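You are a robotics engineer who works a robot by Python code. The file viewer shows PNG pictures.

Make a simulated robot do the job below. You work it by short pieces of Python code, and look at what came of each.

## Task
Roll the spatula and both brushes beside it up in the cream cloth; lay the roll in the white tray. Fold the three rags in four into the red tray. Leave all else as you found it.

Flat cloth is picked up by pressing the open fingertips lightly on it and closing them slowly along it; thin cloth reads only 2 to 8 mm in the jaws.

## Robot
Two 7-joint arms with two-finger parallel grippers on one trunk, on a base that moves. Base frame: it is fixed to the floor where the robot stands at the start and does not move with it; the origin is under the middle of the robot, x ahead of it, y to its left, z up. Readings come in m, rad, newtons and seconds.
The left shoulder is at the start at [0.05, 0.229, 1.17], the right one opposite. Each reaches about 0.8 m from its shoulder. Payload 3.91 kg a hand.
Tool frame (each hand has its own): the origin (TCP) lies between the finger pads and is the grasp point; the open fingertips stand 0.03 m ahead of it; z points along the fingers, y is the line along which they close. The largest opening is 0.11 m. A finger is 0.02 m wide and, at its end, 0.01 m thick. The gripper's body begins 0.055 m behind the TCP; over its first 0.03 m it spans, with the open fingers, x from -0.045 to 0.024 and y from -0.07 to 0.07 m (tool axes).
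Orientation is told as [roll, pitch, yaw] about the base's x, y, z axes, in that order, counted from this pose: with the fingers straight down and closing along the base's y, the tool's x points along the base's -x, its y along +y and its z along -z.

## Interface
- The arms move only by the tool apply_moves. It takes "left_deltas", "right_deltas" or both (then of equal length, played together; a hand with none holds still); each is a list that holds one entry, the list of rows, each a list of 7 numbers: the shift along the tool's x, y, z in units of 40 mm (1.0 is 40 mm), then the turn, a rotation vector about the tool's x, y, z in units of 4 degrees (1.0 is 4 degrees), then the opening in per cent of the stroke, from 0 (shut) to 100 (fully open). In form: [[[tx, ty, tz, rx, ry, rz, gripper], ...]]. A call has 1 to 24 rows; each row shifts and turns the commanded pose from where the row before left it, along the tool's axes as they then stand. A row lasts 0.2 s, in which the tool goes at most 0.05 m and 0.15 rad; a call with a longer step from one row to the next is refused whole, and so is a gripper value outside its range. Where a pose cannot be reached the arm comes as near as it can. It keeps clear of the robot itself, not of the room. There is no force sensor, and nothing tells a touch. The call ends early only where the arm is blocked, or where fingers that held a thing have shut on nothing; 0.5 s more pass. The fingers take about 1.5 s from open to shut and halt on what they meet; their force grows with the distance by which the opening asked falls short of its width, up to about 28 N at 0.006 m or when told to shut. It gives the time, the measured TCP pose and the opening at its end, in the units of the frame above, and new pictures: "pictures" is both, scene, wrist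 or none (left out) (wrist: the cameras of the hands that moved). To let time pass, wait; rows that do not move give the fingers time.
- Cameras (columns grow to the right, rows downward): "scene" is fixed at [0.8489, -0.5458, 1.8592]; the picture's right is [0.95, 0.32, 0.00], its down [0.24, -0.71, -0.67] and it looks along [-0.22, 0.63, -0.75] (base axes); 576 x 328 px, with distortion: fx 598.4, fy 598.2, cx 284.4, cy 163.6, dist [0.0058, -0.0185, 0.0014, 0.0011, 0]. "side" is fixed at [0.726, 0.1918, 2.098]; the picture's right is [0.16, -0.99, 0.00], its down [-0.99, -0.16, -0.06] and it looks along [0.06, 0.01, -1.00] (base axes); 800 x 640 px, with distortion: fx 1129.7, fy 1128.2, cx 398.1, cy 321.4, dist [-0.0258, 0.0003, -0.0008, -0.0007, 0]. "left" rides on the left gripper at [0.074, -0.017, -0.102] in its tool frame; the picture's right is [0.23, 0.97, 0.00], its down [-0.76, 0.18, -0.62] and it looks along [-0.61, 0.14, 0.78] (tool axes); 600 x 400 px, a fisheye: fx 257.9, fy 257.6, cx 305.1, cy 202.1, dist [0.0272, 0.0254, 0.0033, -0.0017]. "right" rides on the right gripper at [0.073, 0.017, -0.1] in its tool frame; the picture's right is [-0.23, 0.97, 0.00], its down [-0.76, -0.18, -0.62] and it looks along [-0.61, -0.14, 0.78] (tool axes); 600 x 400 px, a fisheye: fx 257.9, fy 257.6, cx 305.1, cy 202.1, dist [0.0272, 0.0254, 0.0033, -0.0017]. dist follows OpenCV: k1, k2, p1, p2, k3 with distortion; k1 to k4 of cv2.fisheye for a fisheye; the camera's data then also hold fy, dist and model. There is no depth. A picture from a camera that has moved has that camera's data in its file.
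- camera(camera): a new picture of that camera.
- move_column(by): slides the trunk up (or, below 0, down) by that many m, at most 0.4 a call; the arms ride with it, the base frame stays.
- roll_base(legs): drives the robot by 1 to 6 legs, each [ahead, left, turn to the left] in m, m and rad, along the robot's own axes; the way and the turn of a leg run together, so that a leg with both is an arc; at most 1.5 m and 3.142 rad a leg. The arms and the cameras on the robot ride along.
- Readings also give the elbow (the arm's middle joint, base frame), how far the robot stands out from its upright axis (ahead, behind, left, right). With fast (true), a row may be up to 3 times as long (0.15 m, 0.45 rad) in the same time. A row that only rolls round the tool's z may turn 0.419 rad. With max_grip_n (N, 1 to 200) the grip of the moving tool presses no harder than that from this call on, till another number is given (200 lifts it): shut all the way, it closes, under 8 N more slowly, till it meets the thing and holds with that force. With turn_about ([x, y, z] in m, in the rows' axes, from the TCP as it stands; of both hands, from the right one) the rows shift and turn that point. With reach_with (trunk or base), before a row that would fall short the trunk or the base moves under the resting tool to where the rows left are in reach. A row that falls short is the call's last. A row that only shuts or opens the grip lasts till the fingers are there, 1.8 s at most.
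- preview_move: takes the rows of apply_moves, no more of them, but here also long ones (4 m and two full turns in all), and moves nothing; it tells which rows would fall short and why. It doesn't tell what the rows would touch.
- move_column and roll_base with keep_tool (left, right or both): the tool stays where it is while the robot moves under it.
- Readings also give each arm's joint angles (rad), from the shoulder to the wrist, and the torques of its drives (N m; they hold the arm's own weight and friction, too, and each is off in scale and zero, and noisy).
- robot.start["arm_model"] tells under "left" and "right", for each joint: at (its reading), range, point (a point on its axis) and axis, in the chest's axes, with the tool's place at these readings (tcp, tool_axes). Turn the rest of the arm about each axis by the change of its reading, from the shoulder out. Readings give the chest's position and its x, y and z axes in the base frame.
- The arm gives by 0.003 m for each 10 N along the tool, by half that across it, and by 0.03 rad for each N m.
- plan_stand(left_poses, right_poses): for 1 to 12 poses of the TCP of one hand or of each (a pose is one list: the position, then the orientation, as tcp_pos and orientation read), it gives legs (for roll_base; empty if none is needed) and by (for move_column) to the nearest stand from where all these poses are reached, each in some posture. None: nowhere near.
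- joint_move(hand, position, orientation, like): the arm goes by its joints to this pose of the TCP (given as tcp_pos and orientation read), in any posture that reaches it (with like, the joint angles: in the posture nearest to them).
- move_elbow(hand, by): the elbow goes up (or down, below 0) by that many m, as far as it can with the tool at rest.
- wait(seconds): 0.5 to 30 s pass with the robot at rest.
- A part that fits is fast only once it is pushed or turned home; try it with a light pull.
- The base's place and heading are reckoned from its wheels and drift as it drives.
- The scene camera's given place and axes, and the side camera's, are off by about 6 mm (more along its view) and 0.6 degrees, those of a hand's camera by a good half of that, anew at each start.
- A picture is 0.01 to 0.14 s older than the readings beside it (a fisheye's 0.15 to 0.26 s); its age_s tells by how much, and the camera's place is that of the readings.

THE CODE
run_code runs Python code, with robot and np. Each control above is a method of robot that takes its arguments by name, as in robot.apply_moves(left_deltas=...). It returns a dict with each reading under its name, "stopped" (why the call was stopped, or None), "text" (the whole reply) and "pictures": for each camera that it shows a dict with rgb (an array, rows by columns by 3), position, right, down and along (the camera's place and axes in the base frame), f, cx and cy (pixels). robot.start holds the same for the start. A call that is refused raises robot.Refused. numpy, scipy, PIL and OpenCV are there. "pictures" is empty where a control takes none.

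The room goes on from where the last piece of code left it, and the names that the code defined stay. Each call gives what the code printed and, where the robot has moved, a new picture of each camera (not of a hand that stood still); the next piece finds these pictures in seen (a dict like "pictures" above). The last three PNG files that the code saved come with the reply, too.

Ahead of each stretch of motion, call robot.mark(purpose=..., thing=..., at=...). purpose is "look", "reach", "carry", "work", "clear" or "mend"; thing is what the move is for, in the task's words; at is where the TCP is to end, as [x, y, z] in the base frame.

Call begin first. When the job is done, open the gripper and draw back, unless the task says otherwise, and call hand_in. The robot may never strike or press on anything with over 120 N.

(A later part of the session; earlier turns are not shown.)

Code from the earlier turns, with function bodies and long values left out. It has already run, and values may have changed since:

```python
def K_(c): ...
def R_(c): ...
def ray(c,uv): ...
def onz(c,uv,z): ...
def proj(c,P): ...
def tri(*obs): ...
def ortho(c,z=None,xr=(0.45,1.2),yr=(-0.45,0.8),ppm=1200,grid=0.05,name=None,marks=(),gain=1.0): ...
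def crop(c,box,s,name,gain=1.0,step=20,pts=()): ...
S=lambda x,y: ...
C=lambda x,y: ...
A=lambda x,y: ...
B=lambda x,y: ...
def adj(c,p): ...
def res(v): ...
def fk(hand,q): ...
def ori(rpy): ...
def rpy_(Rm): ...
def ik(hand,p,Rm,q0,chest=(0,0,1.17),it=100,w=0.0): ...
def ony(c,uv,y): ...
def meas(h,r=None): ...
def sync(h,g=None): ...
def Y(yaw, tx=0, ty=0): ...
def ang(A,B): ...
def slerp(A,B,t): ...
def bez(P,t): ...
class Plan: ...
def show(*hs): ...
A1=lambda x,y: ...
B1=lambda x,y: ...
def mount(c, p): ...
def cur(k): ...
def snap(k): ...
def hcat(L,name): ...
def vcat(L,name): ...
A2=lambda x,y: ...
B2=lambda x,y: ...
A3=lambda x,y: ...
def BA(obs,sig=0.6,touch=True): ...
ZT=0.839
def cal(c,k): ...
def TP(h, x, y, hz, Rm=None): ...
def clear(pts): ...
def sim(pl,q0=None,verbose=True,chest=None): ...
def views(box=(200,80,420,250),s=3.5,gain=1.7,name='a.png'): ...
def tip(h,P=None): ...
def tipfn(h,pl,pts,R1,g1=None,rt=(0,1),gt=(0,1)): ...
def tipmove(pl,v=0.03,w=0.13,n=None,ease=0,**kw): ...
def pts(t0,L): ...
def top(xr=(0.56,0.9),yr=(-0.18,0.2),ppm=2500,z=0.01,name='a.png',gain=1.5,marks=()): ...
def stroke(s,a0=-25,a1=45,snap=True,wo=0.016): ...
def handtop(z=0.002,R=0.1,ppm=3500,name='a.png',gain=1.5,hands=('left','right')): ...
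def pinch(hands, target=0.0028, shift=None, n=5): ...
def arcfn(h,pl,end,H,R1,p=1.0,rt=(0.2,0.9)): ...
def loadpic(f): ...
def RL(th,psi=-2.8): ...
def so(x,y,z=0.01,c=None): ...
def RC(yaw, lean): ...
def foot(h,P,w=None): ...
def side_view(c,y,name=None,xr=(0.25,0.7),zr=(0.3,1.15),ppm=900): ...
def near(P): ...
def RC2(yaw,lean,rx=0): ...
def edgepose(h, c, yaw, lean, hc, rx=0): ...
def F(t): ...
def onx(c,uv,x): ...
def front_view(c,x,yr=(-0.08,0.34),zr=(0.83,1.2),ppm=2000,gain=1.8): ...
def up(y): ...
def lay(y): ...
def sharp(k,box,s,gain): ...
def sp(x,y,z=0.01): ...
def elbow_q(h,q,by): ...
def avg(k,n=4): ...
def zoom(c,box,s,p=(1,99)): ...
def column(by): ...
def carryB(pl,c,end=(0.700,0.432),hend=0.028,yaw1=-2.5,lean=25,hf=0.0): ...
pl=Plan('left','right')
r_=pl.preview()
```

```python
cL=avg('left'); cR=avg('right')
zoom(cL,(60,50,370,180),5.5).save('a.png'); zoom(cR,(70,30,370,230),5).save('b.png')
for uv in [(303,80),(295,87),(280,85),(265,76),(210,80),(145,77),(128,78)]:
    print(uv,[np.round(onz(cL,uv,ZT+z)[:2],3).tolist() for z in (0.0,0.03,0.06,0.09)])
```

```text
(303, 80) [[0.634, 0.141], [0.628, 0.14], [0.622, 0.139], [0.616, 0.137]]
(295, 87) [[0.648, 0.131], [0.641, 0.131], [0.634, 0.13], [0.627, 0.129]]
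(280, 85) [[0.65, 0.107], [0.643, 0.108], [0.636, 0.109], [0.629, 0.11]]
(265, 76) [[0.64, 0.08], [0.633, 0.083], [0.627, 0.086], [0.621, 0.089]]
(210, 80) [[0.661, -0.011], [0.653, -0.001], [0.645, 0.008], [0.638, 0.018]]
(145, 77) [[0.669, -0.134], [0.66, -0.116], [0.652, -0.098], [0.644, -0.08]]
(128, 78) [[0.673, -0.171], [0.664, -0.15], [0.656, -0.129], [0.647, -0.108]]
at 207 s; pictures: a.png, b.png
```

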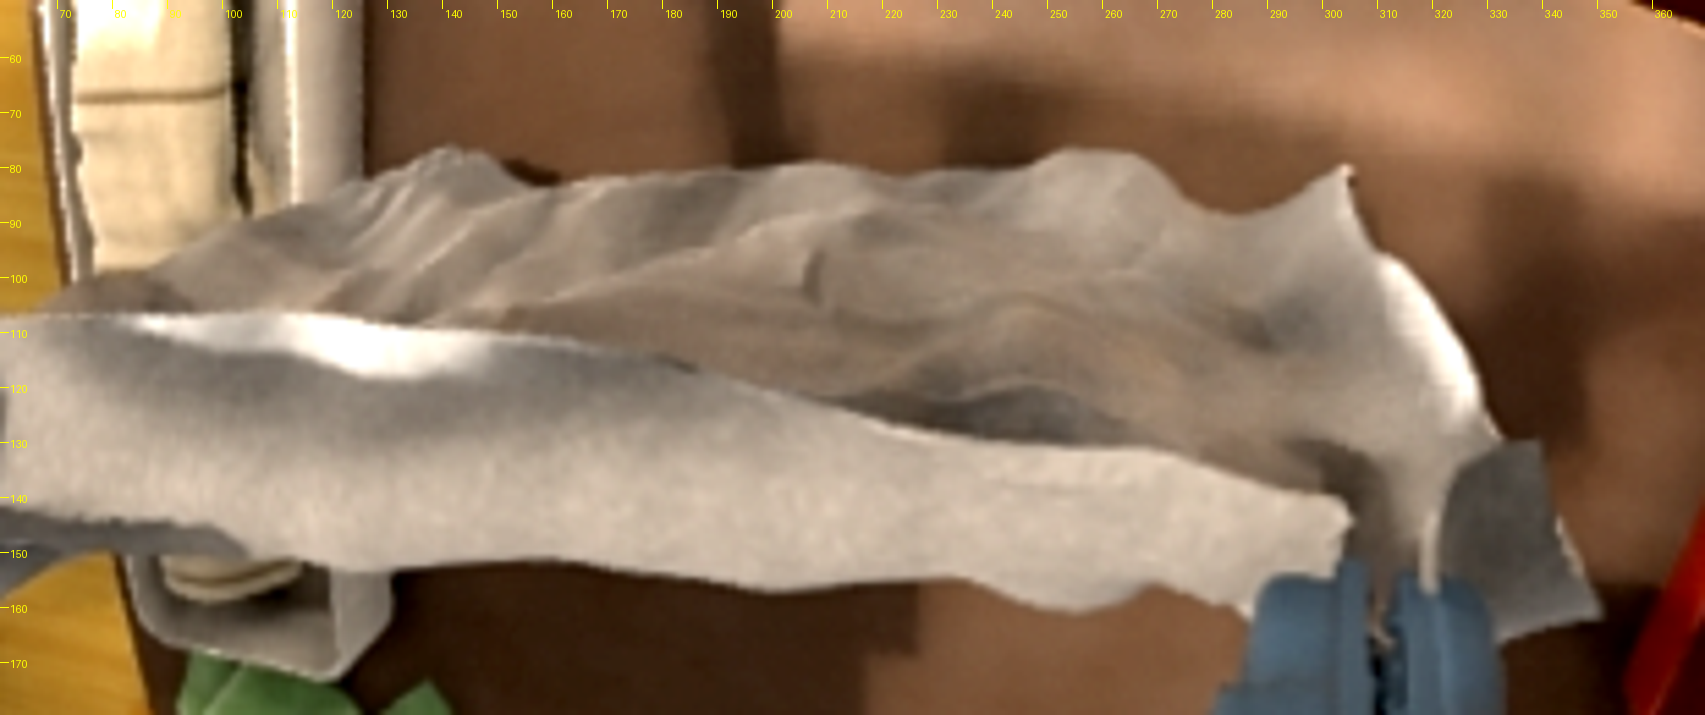

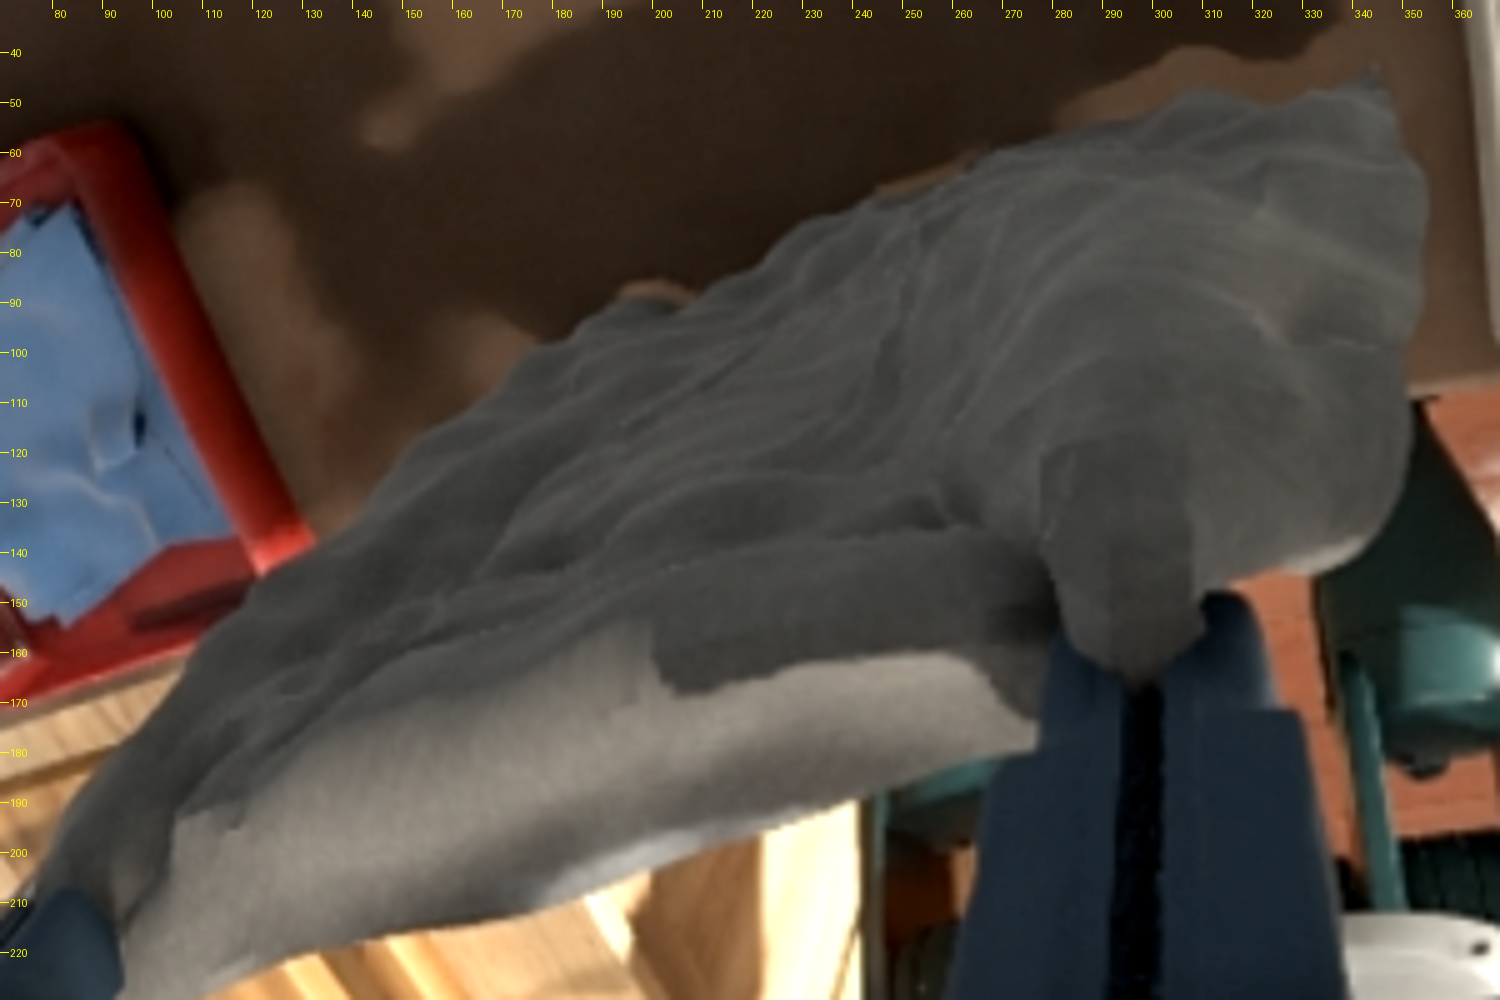

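```python
robot.mark(purpose='work',thing='grey rag: lay the free half flat',at=TP('left',0.835,0.150,0.10).round(3).tolist())
pl=Plan('left','right')
def lay(y0,y): return [[0.655,y0,0.245],[0.725,y,0.135],[0.835,y,0.10]]
tipmove(pl,left=dict(pts=lay(0.143,0.150),R1=RC(0,-10)),right=dict(pts=lay(-0.060,-0.053),R1=RC(-180,10)),v=0.022,w=0.1,ease=0.6)
_=sim(pl); r=pl.run()
top(xr=(0.58,0.92),yr=(-0.17,0.25),z=0.003,ppm=3000,name='a.png',marks=[tip('left'),tip('right')],gain=1.8)
zoom(snap('scene'),(250,150,450,328),5).save('b.png')
```

```text
left ik err 0.0001 joint margin 0.26 press clearance 0.117 end q [ 1.63  0.51 -1.73  1.34  1.78 -1.58  0.81] elbow [0.6532 0.3543 1.1844]
right ik err 0.0001 joint margin 0.27 press clearance 9.000 end q [ 1.58  0.21 -1.64  1.14 -1.4   1.62  0.93] elbow [ 0.6808 -0.2821  1.173 ]
t210.7 left tcp [0.8385 0.1499 0.9651] err mm [-0.4 -0.4 -0.3] ang 0.008 w 0.0017 elbow [0.6529, 0.355, 1.1839] tq [15.33, 0.62, 5.18, -1.24] q [1.627, 0.515, -1.723, 1.344, 1.77, -1.574, 0.819] chest z 1.1712
t210.7 right tcp [ 0.8429 -0.0545  0.9692] err mm [-0.2 -0.5 -1.4] ang 0.003 w 0.0029 elbow [0.6809, -0.282, 1.1709] tq [14.86, 1.28, 5.36, -0.03] q [1.574, 0.206, -1.628, 1.134, -1.405, 1.628, 0.927] chest z 1.1712
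at 211 s; pictures: scene, right, left, side, a.png, b.png
```

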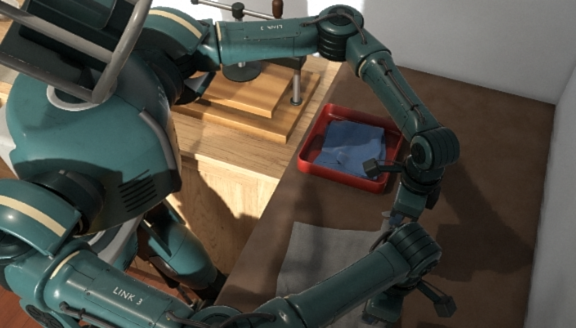

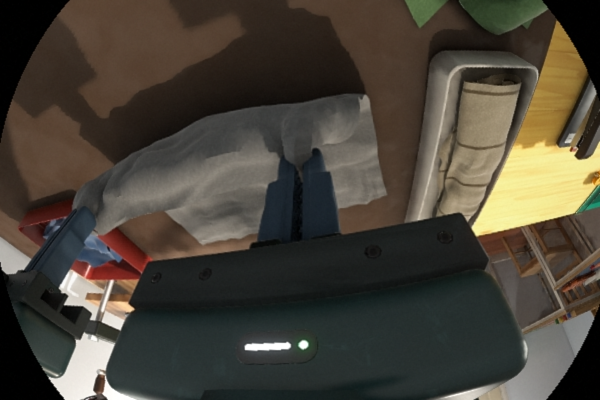

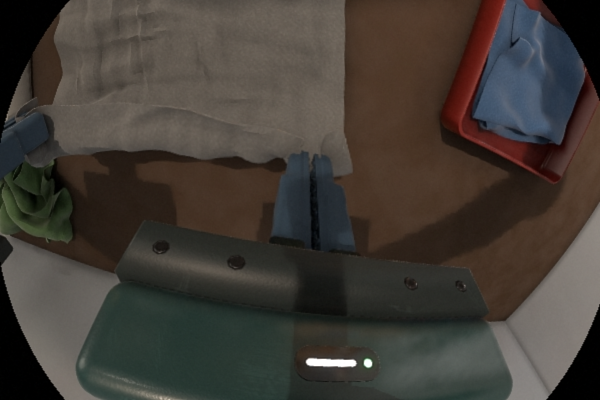

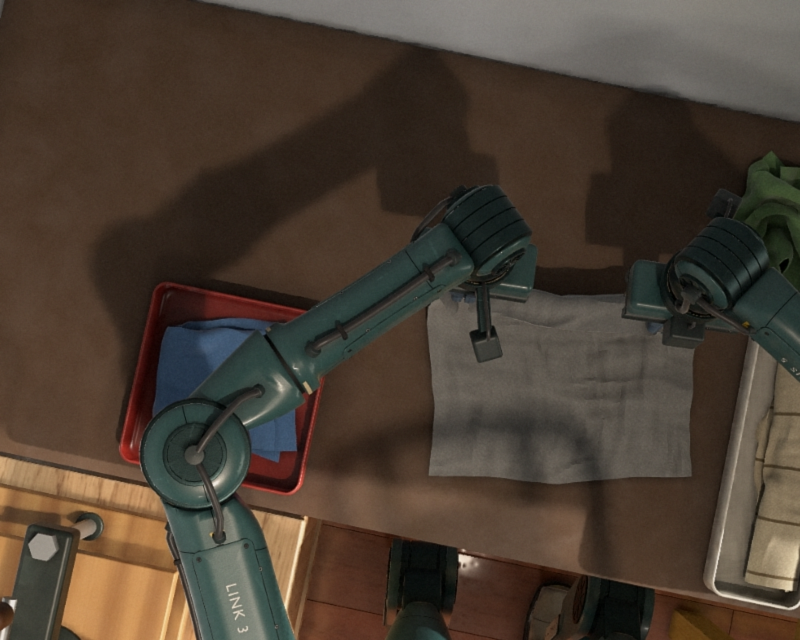

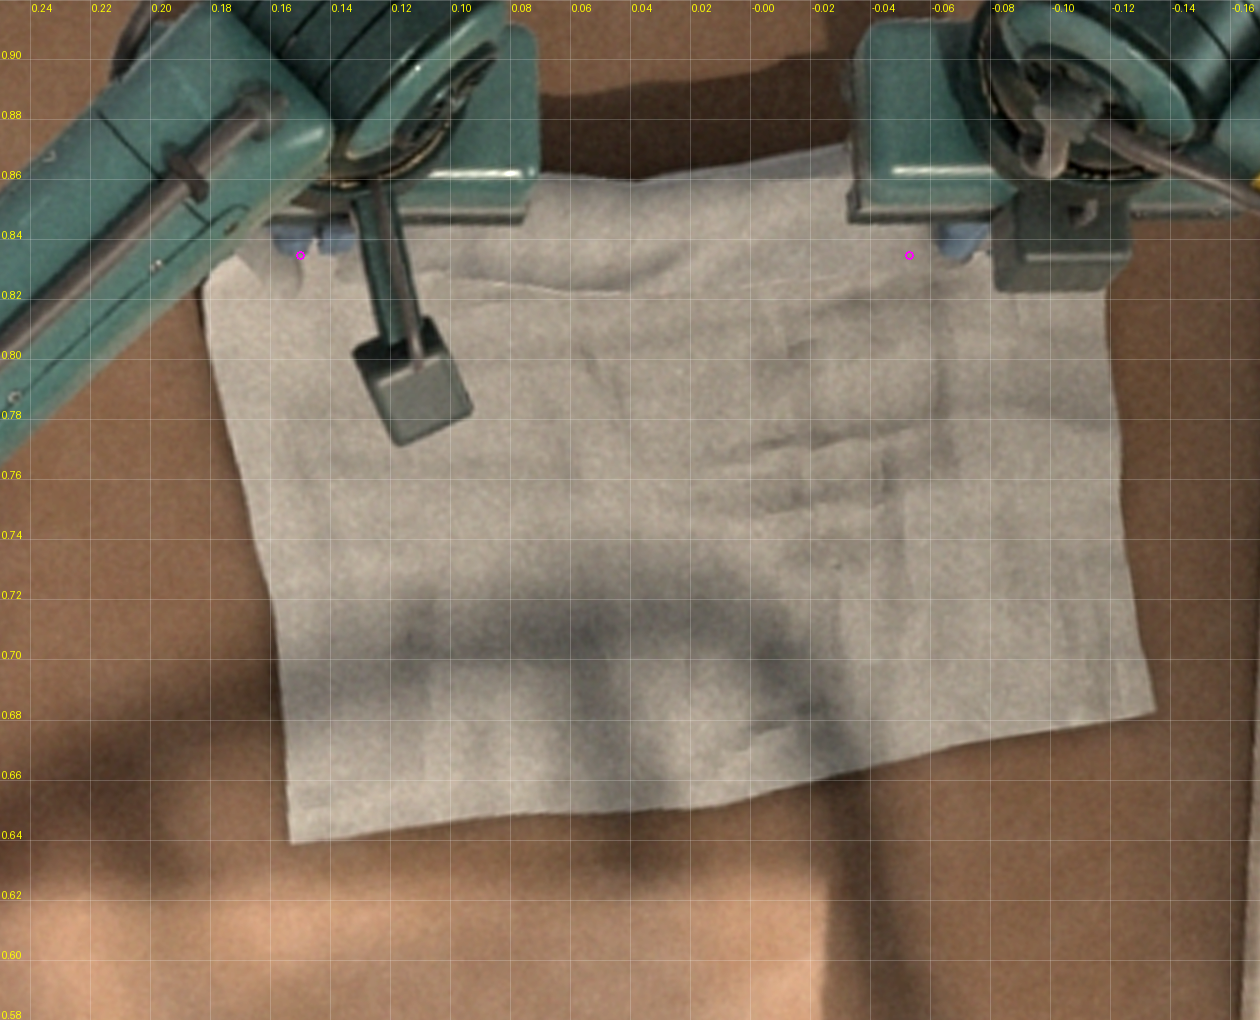

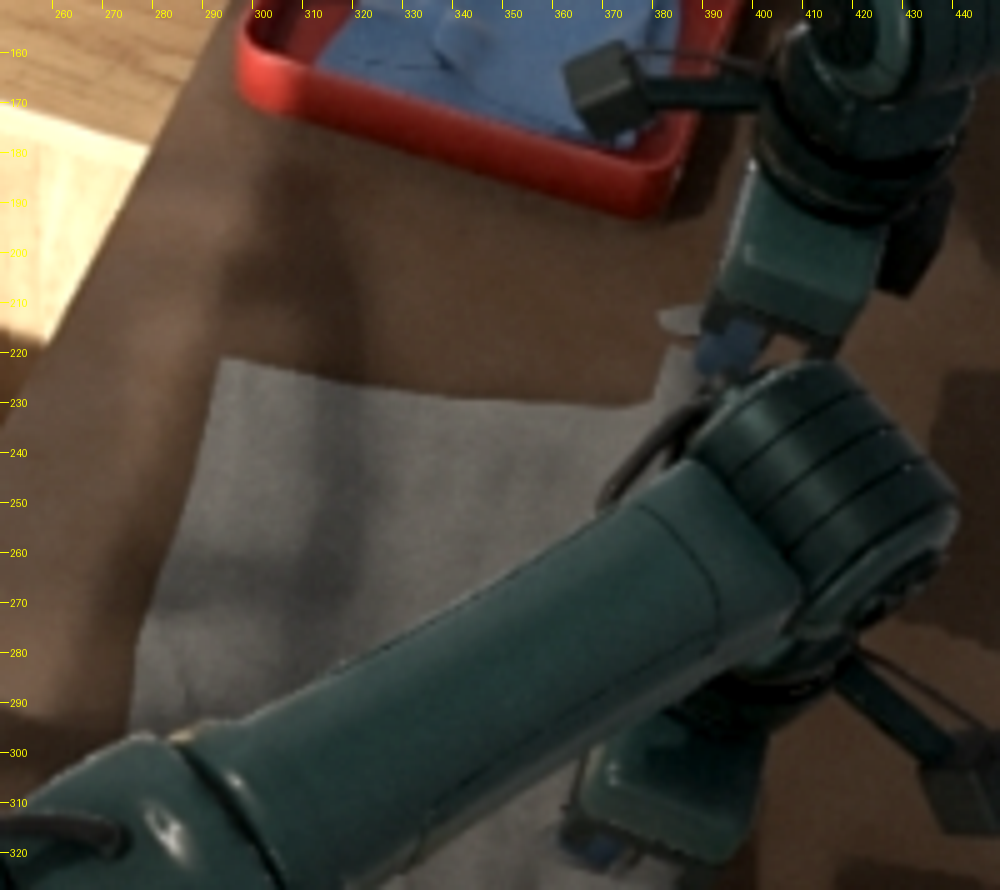

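```python
robot.mark(purpose='work',thing='grey rag: first fold',at=TP('left',0.654,0.110,0.014).round(3).tolist())
pl=Plan('left','right')
tipmove(pl,left=dict(pts=[[0.765,0.131,0.11],[0.675,0.114,0.07],[0.655,0.110,0.016]],R1=RC(8.5,5)),right=dict(pts=[[0.79,-0.070,0.11],[0.706,-0.087,0.07],[0.686,-0.0905,0.016]],R1=RC(-171.5,-5)),v=0.02,w=0.1,ease=0.6)
_=sim(pl); print(np.round([np.linalg.norm(tip('left',a)-tip('right',b)) for a,b in zip(pl.P['left'],pl.P['right'])],3))
r=pl.run()
top(xr=(0.6,0.88),yr=(-0.18,0.22),z=0.003,ppm=3000,name='a.png',marks=[tip('left'),tip('right')],gain=1.7)
handtop(z=0.005,R=0.11,ppm=3500,gain=1.9,name='b.png')
```

```text
left ik err 0.0001 joint margin 0.27 press clearance 0.124 end q [ 1.53  0.67 -1.91  2.24  1.22 -1.33  1.79] elbow [0.6281 0.3966 1.1535]
right ik err 0.0000 joint margin 0.38 press clearance 9.000 end q [ 1.48  0.56 -1.81  2.08 -1.87  1.35  1.42] elbow [ 0.6444 -0.3865  1.1418]
[0.203 0.203 0.203 0.202 0.202 0.202 0.203 0.203 0.203 0.203 0.203 0.203 0.203 0.203]
t213.7 left tcp [0.6509 0.1099 0.8808] err mm [-0.2 -0.  -1. ] ang 0.006 w 0.0017 elbow [0.6281, 0.3969, 1.1531] tq [9.61, -0.53, 4.52, 0.98] q [1.524, 0.668, -1.909, 2.239, 1.218, -1.321, 1.787] chest z 1.1718
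t213.7 right tcp [ 0.6853 -0.0918  0.886 ] err mm [-1.   0.1 -1. ] ang 0.003 w 0.0029 elbow [0.6439, -0.3871, 1.1421] tq [10.54, 1.36, 5.47, 0.95] q [1.478, 0.562, -1.81, 2.082, -1.871, 1.342, 1.422] chest z 1.1718
at 214 s; pictures: scene, right, left, side, a.png, b.png
```

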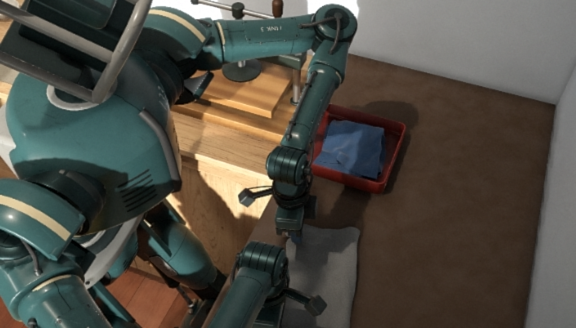

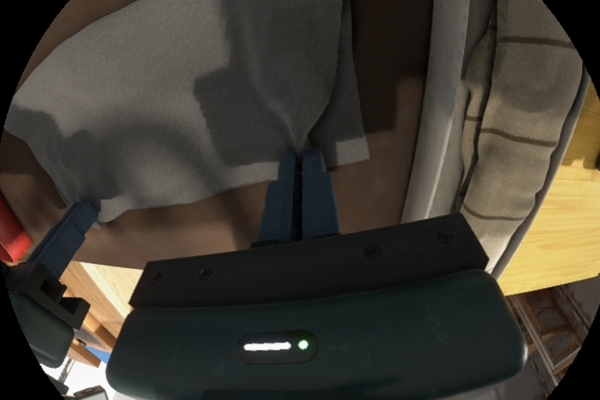

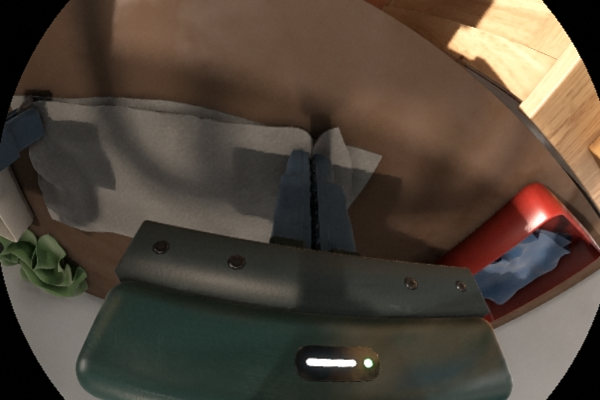

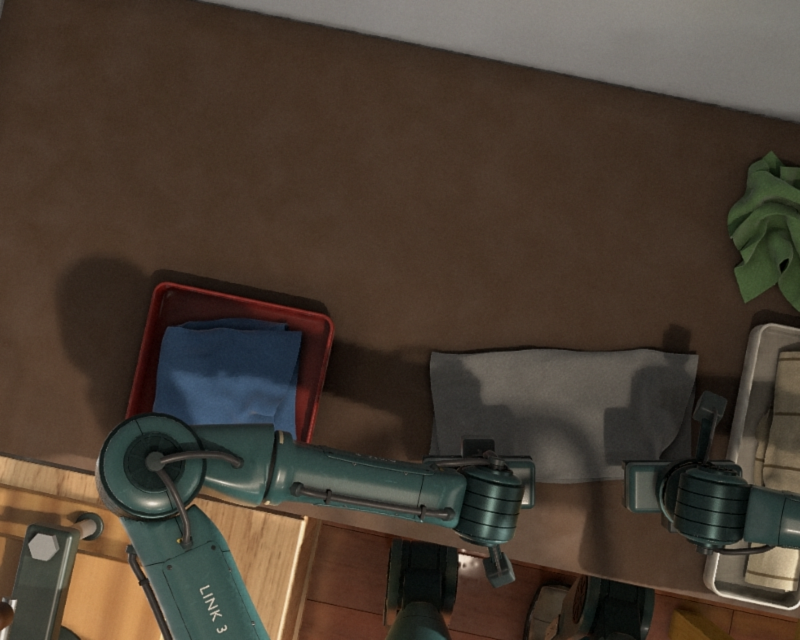

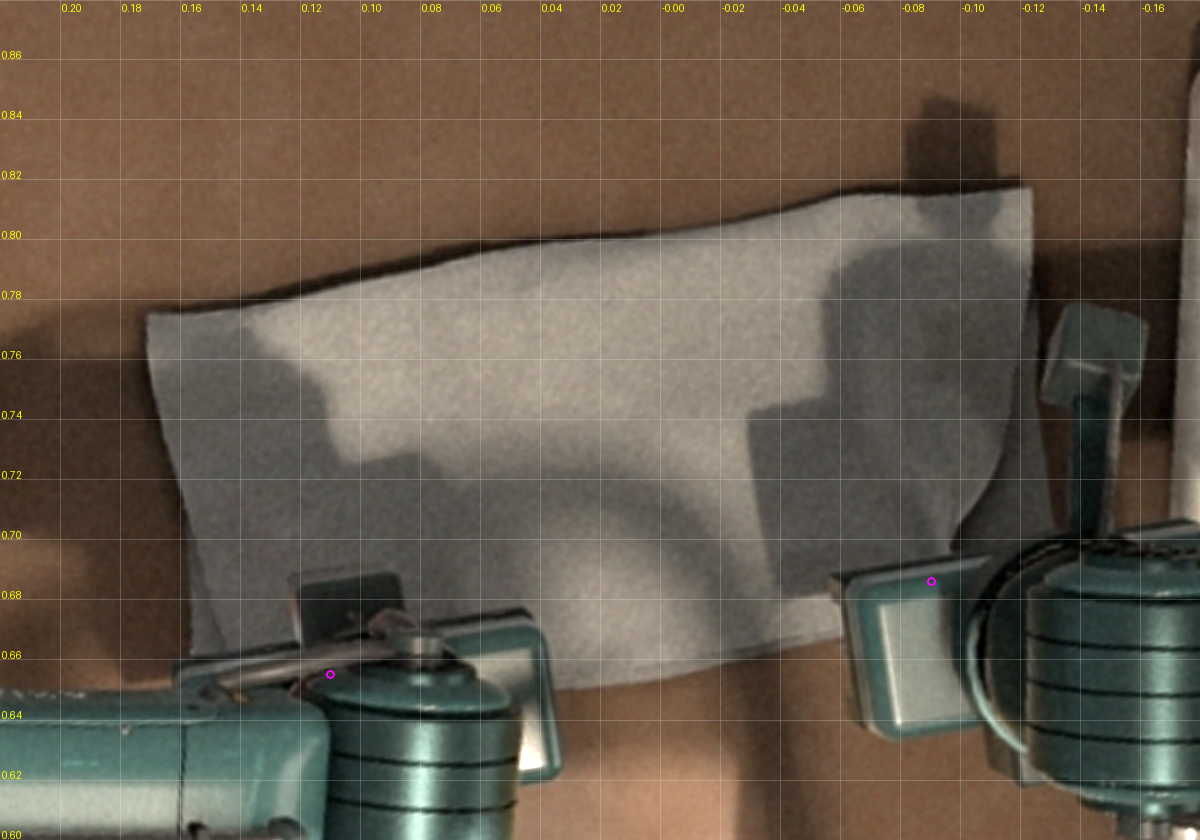

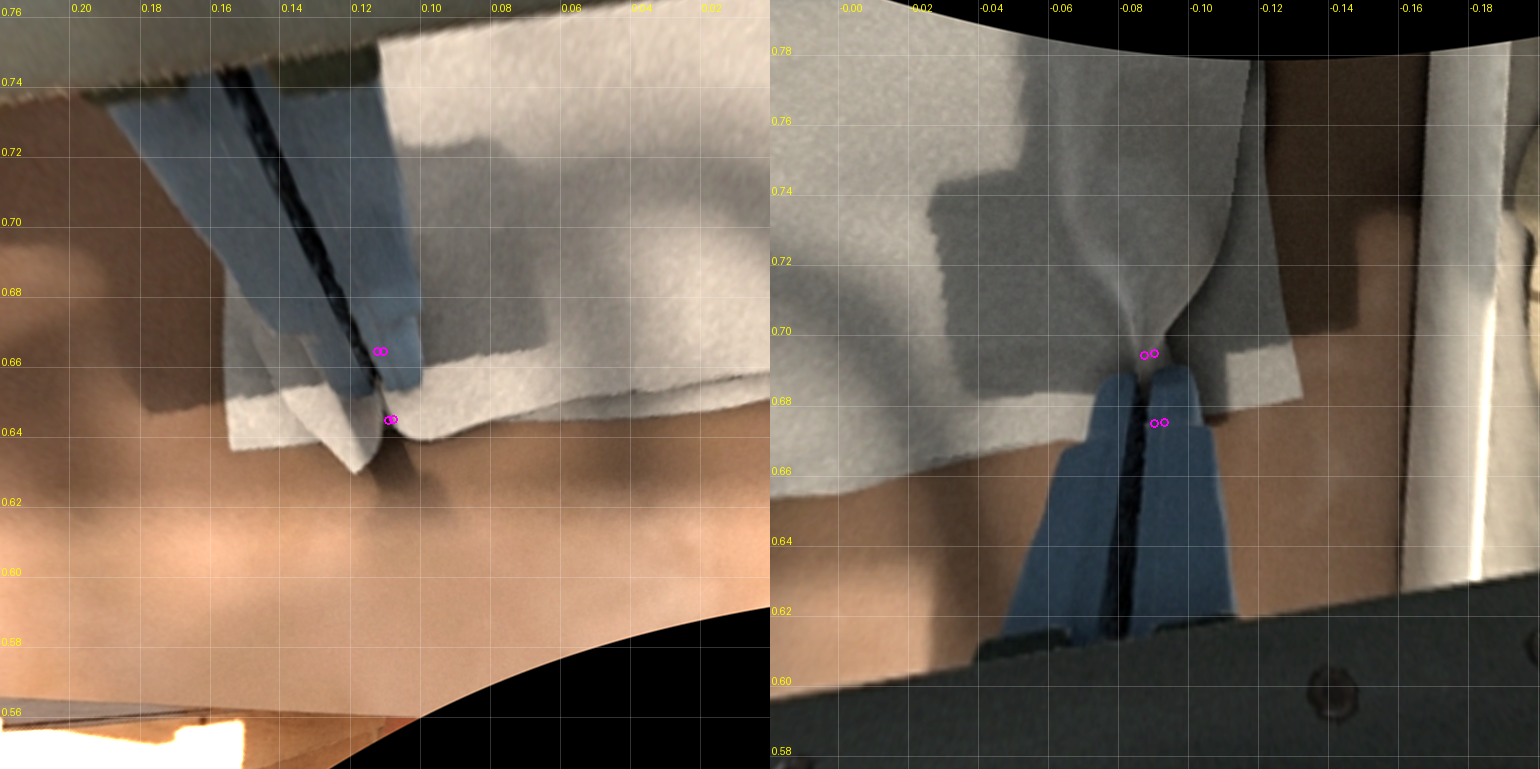

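```python
cL=avg('left'); cR=avg('right')
hcat([zoom(cL,(5,70,105,190),8),zoom(cR,(250,90,390,210),7)],'a.png')
```

```text
at 214 s; pictures: a.png
```

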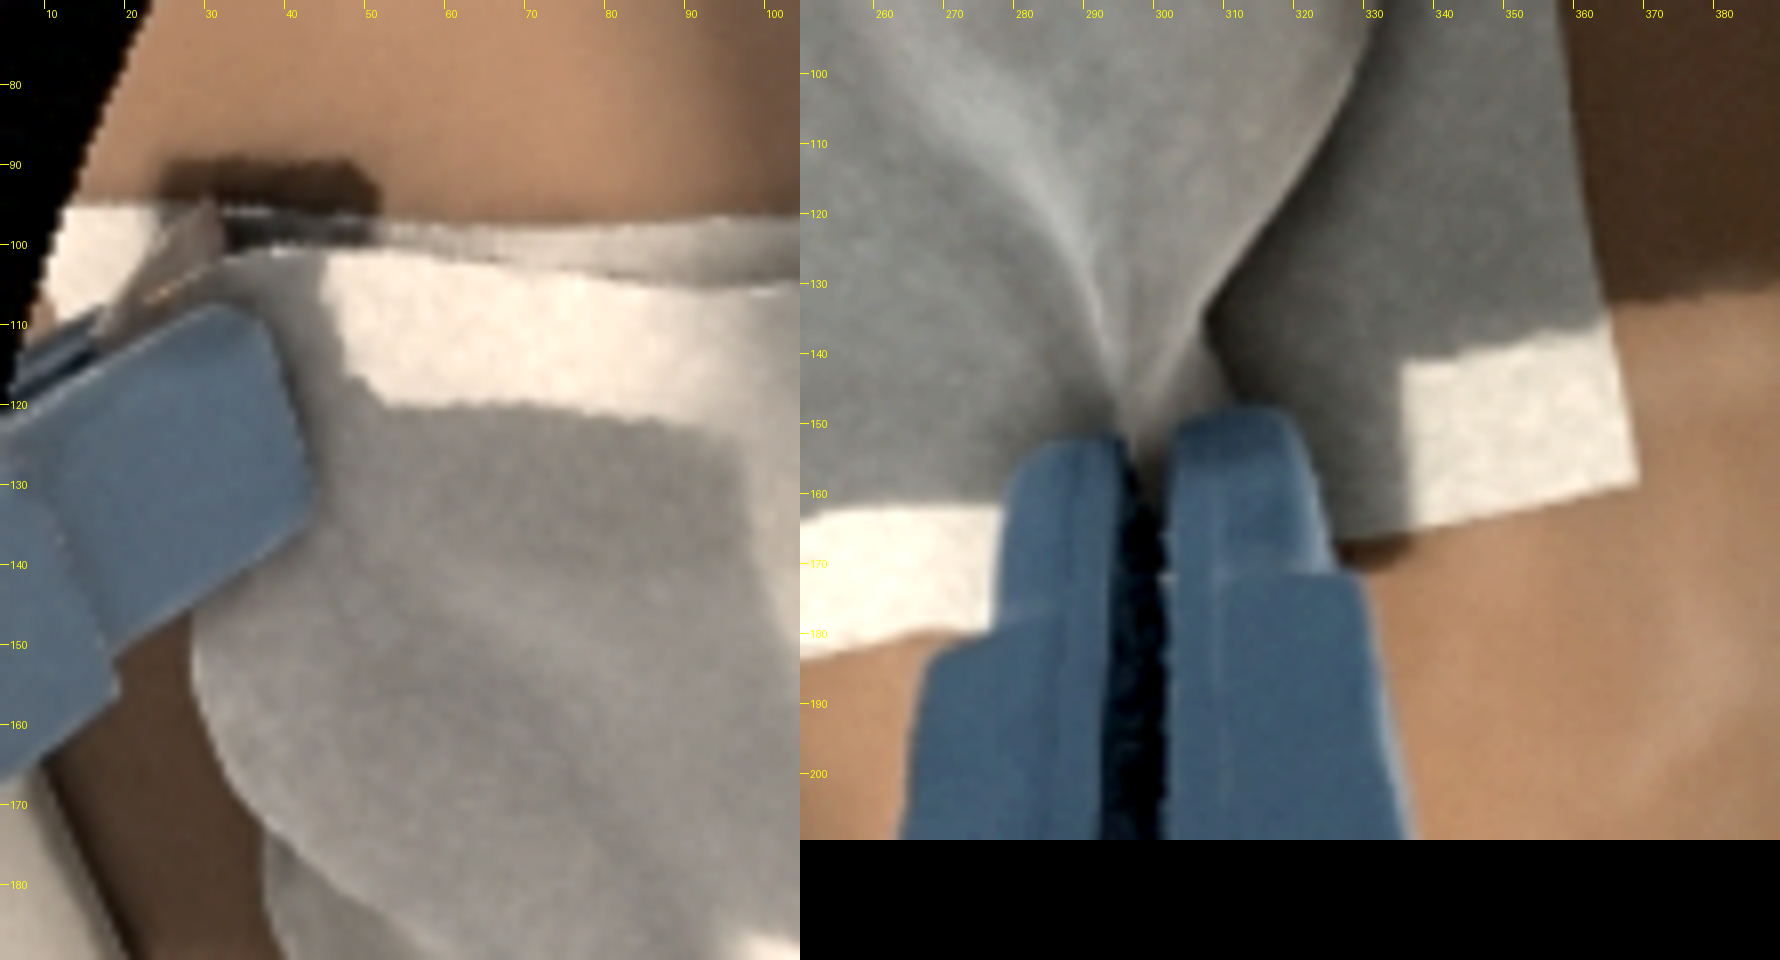

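```python
robot.mark(purpose='clear',thing='grey rag',at=TP('left',0.653,0.122,0.02).round(3).tolist())
e=np.array([-0.148,0.989,0]); n_=np.array([0.989,0.148,0])
pl=Plan('left','right').to(left=dict(d=-0.002*n_+[0,0,-0.002]),right=dict(d=-0.003*n_+[0,0,0.0]),n=1)
pl.to(left=dict(d=0.016*e,g=0.04),right=dict(d=-0.016*e,g=0.04),n=4)
pl.run()
handtop(z=0.005,R=0.09,ppm=4500,gain=1.9,name='b.png')
views(box=(220,80,420,230),s=4.2,gain=1.8,name='a.png')
```

```text
t215.4 left tcp [0.6467 0.1252 0.8791] err mm [-0.1 -0.3 -0.7] ang 0.003 w 0.0401 elbow [0.619, 0.41, 1.1579] tq [9.88, -0.24, 3.97, 0.93] q [1.55, 0.717, -1.948, 2.272, 1.211, -1.302, 1.772] chest z 1.1706
t215.4 right tcp [ 0.6859 -0.1089  0.8859] err mm [ 0.2 -0.7 -1.1] ang 0.003 w 0.0397 elbow [0.635, -0.403, 1.1429] tq [10.79, 0.82, 5.47, 1.51] q [1.484, 0.621, -1.813, 2.108, -1.873, 1.339, 1.391] chest z 1.1706
at 215 s; pictures: scene, right, left, side, b.png, a.png
```

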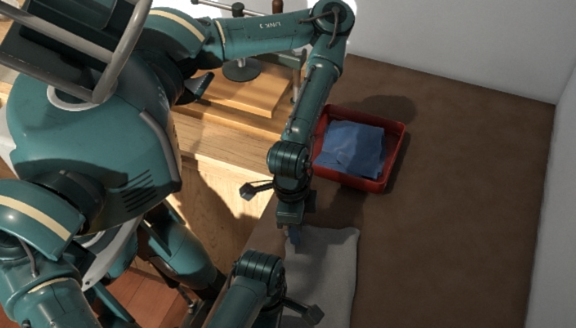

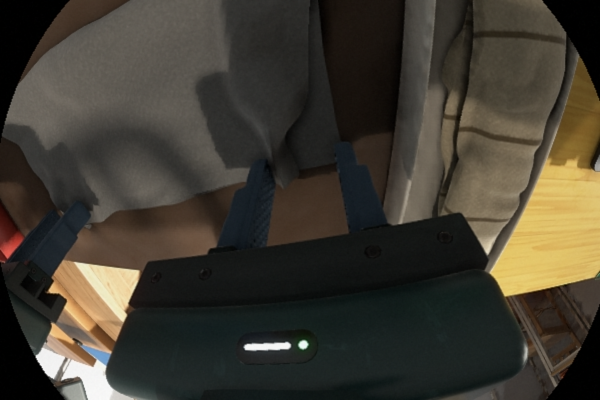

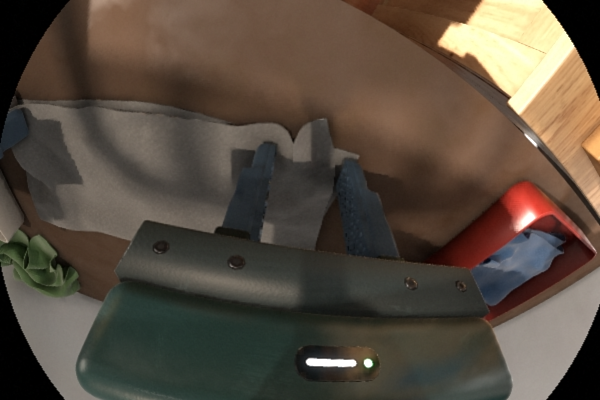

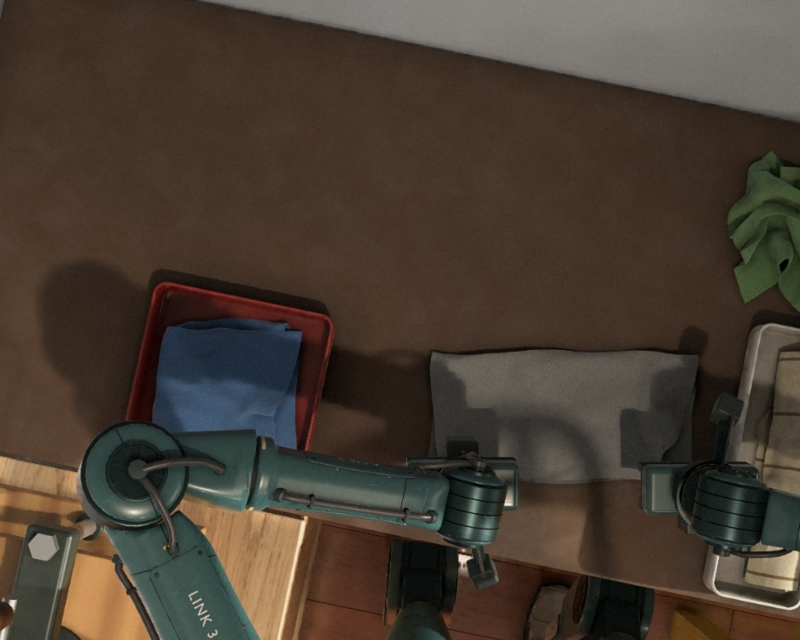

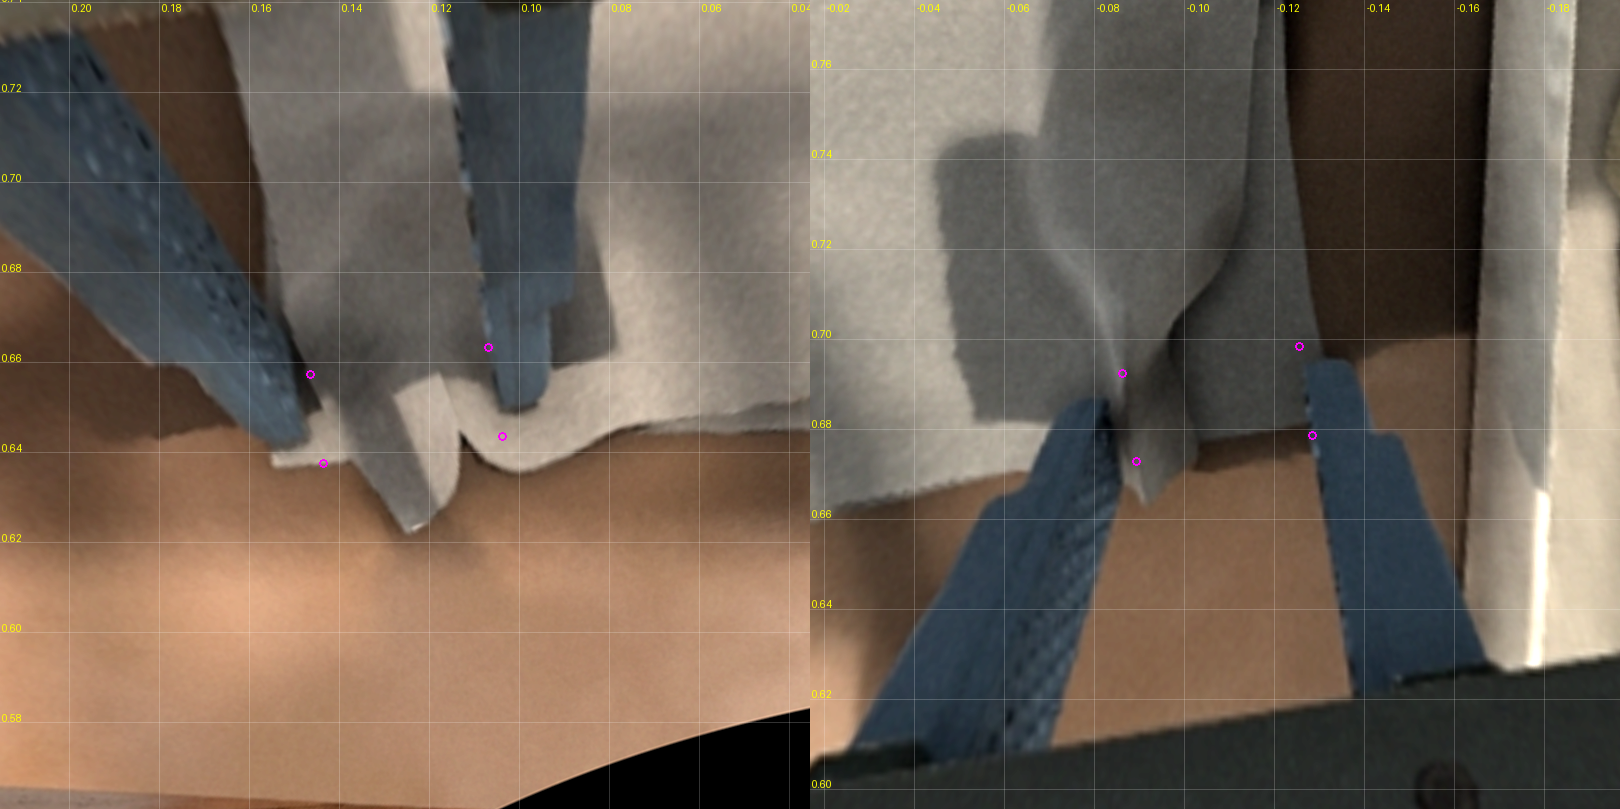

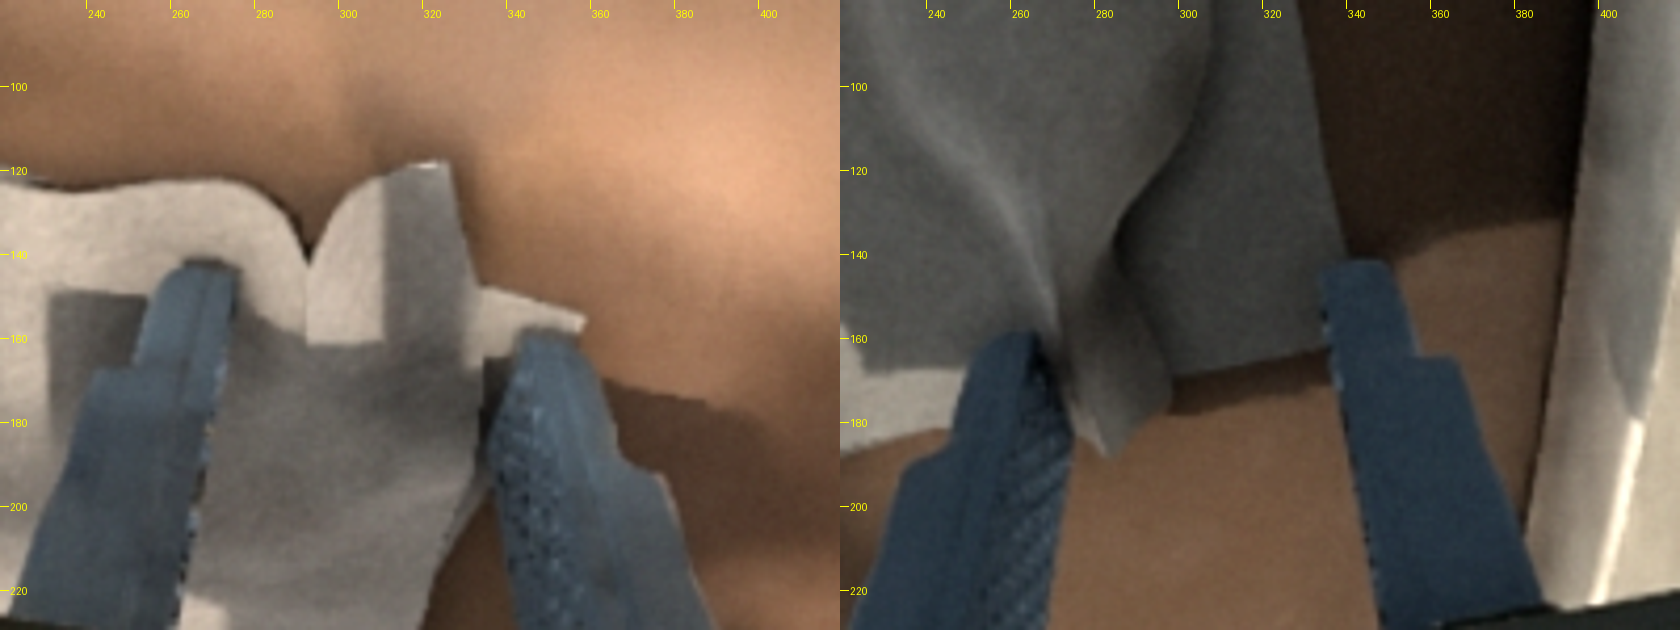

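```python
robot.mark(purpose='work',thing='grey rag: smooth the corners',at=TP('left',0.650,0.128,0.002).round(3).tolist())
tL=tip('left'); tR=tip('right'); print(tL,tR)
pl=Plan('left','right')
aL=tL-0.0105*e+0.002*n_; aR=tR+0.0165*e+0.000*n_
tipmove(pl,left=dict(pts=[[aL[0],aL[1],0.016]],R1=Y(8.5),g1=0.019),right=dict(pts=[[aR[0],aR[1],0.017]],R1=Y(-171.5),g1=0.013),n=3)
tipmove(pl,left=dict(pts=[[aL[0],aL[1],0.0015]],R1=Y(8.5)),right=dict(pts=[[aR[0],aR[1],0.0005]],R1=Y(-171.5)),n=2)
pl.run()
A=[zoom(snap(h),(220,80,420,230),4.2) for h in('left','right')]; hcat(A,'a.png')
```

```text
[0.6507 0.1255 0.014 ] [ 0.6854 -0.1068  0.016 ]
t216.8 left tcp [0.6525 0.1154 0.8706] err mm [-0.4 -0.4  3.2] ang 0.003 w 0.0194 elbow [0.6251, 0.4, 1.1511] tq [5.89, -0.7, 2.04, -0.07] q [1.518, 0.681, -1.923, 2.176, 1.311, -1.281, 1.691] chest z 1.1711
t216.8 right tcp [ 0.6856 -0.0912  0.8733] err mm [-0.3  0.2  1.7] ang 0.003 w 0.0125 elbow [0.646, -0.38, 1.133] tq [9.09, 1.27, 4.08, 0.87] q [1.449, 0.539, -1.803, 2.004, -1.794, 1.353, 1.353] chest z 1.1711
at 217 s; pictures: scene, right, left, side, a.png
```

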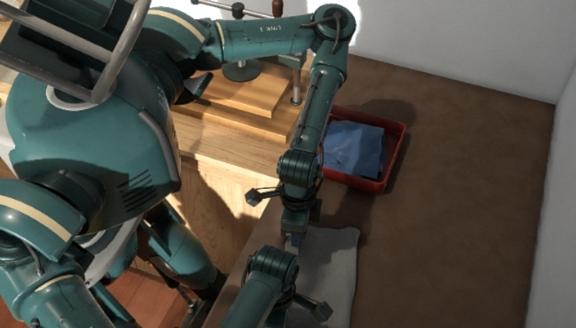

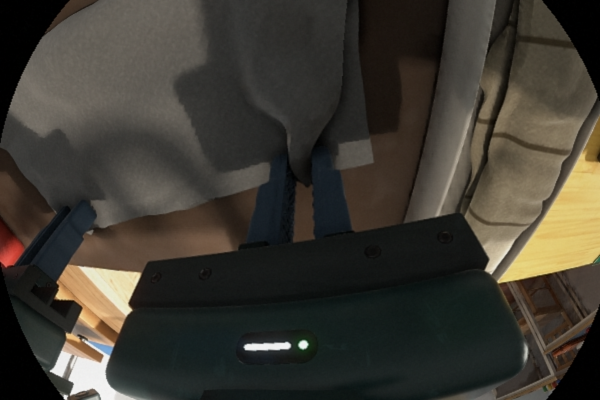

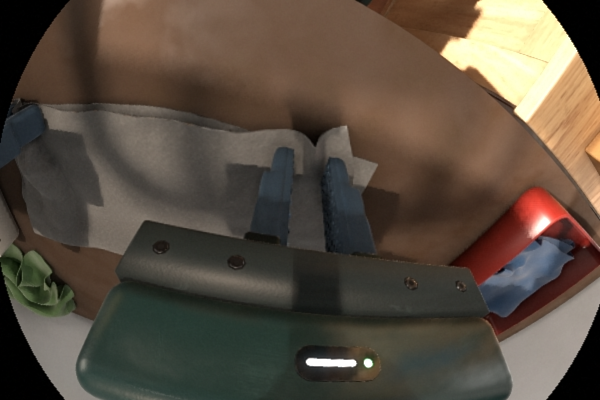

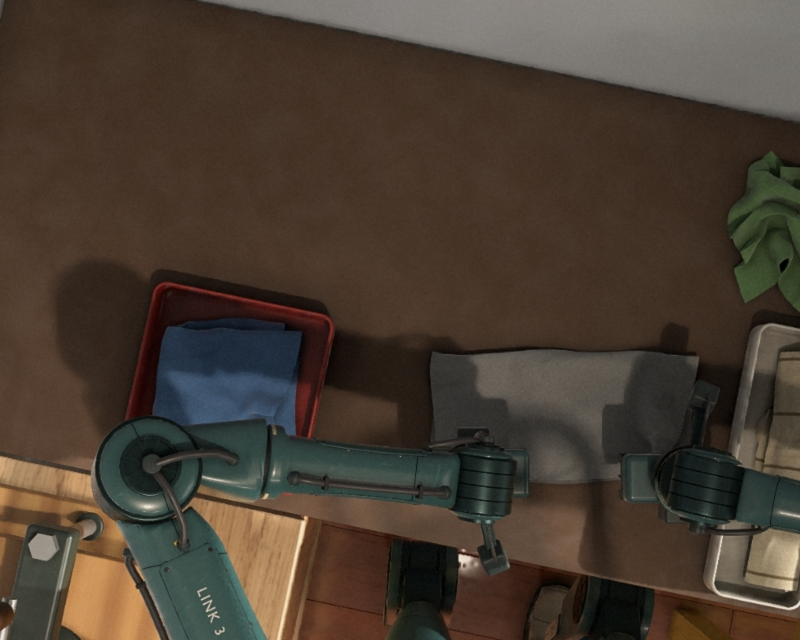

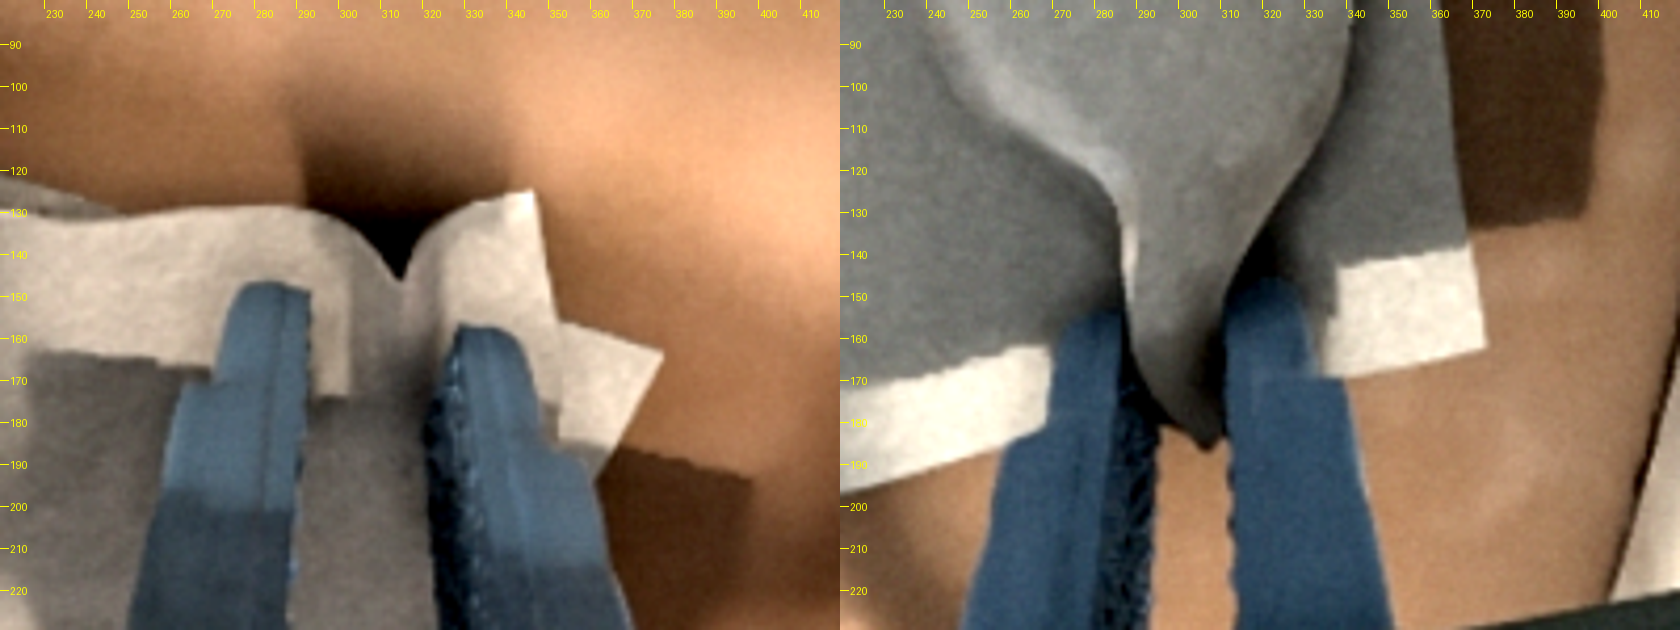

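```python
pl=Plan('left','right').to(left=dict(d=0.009*e+[0,0,0.0005],g=0.037),right=dict(d=-0.014*e,g=0.041),n=5)
pl.run()
A=[zoom(snap(h),(220,80,420,230),4.2) for h in('left','right')]; hcat(A,'a.png')
```

```text
t218.2 left tcp [0.652  0.1225 0.8708] err mm [ 0.4 -2.2  2.9] ang 0.011 w 0.0363 elbow [0.6189, 0.4089, 1.151] tq [6.9, 1.55, 1.14, 0.04] q [1.52, 0.717, -1.927, 2.192, 1.306, -1.271, 1.669] chest z 1.1704
t218.2 right tcp [ 0.6876 -0.1043  0.8732] err mm [-0.4  1.   1.6] ang 0.010 w 0.0409 elbow [0.6401, -0.3932, 1.1379] tq [9.5, 1.92, 3.93, 0.47] q [1.468, 0.583, -1.822, 2.016, -1.78, 1.325, 1.318] chest z 1.1704
at 218 s; pictures: scene, right, left, side, a.png
```

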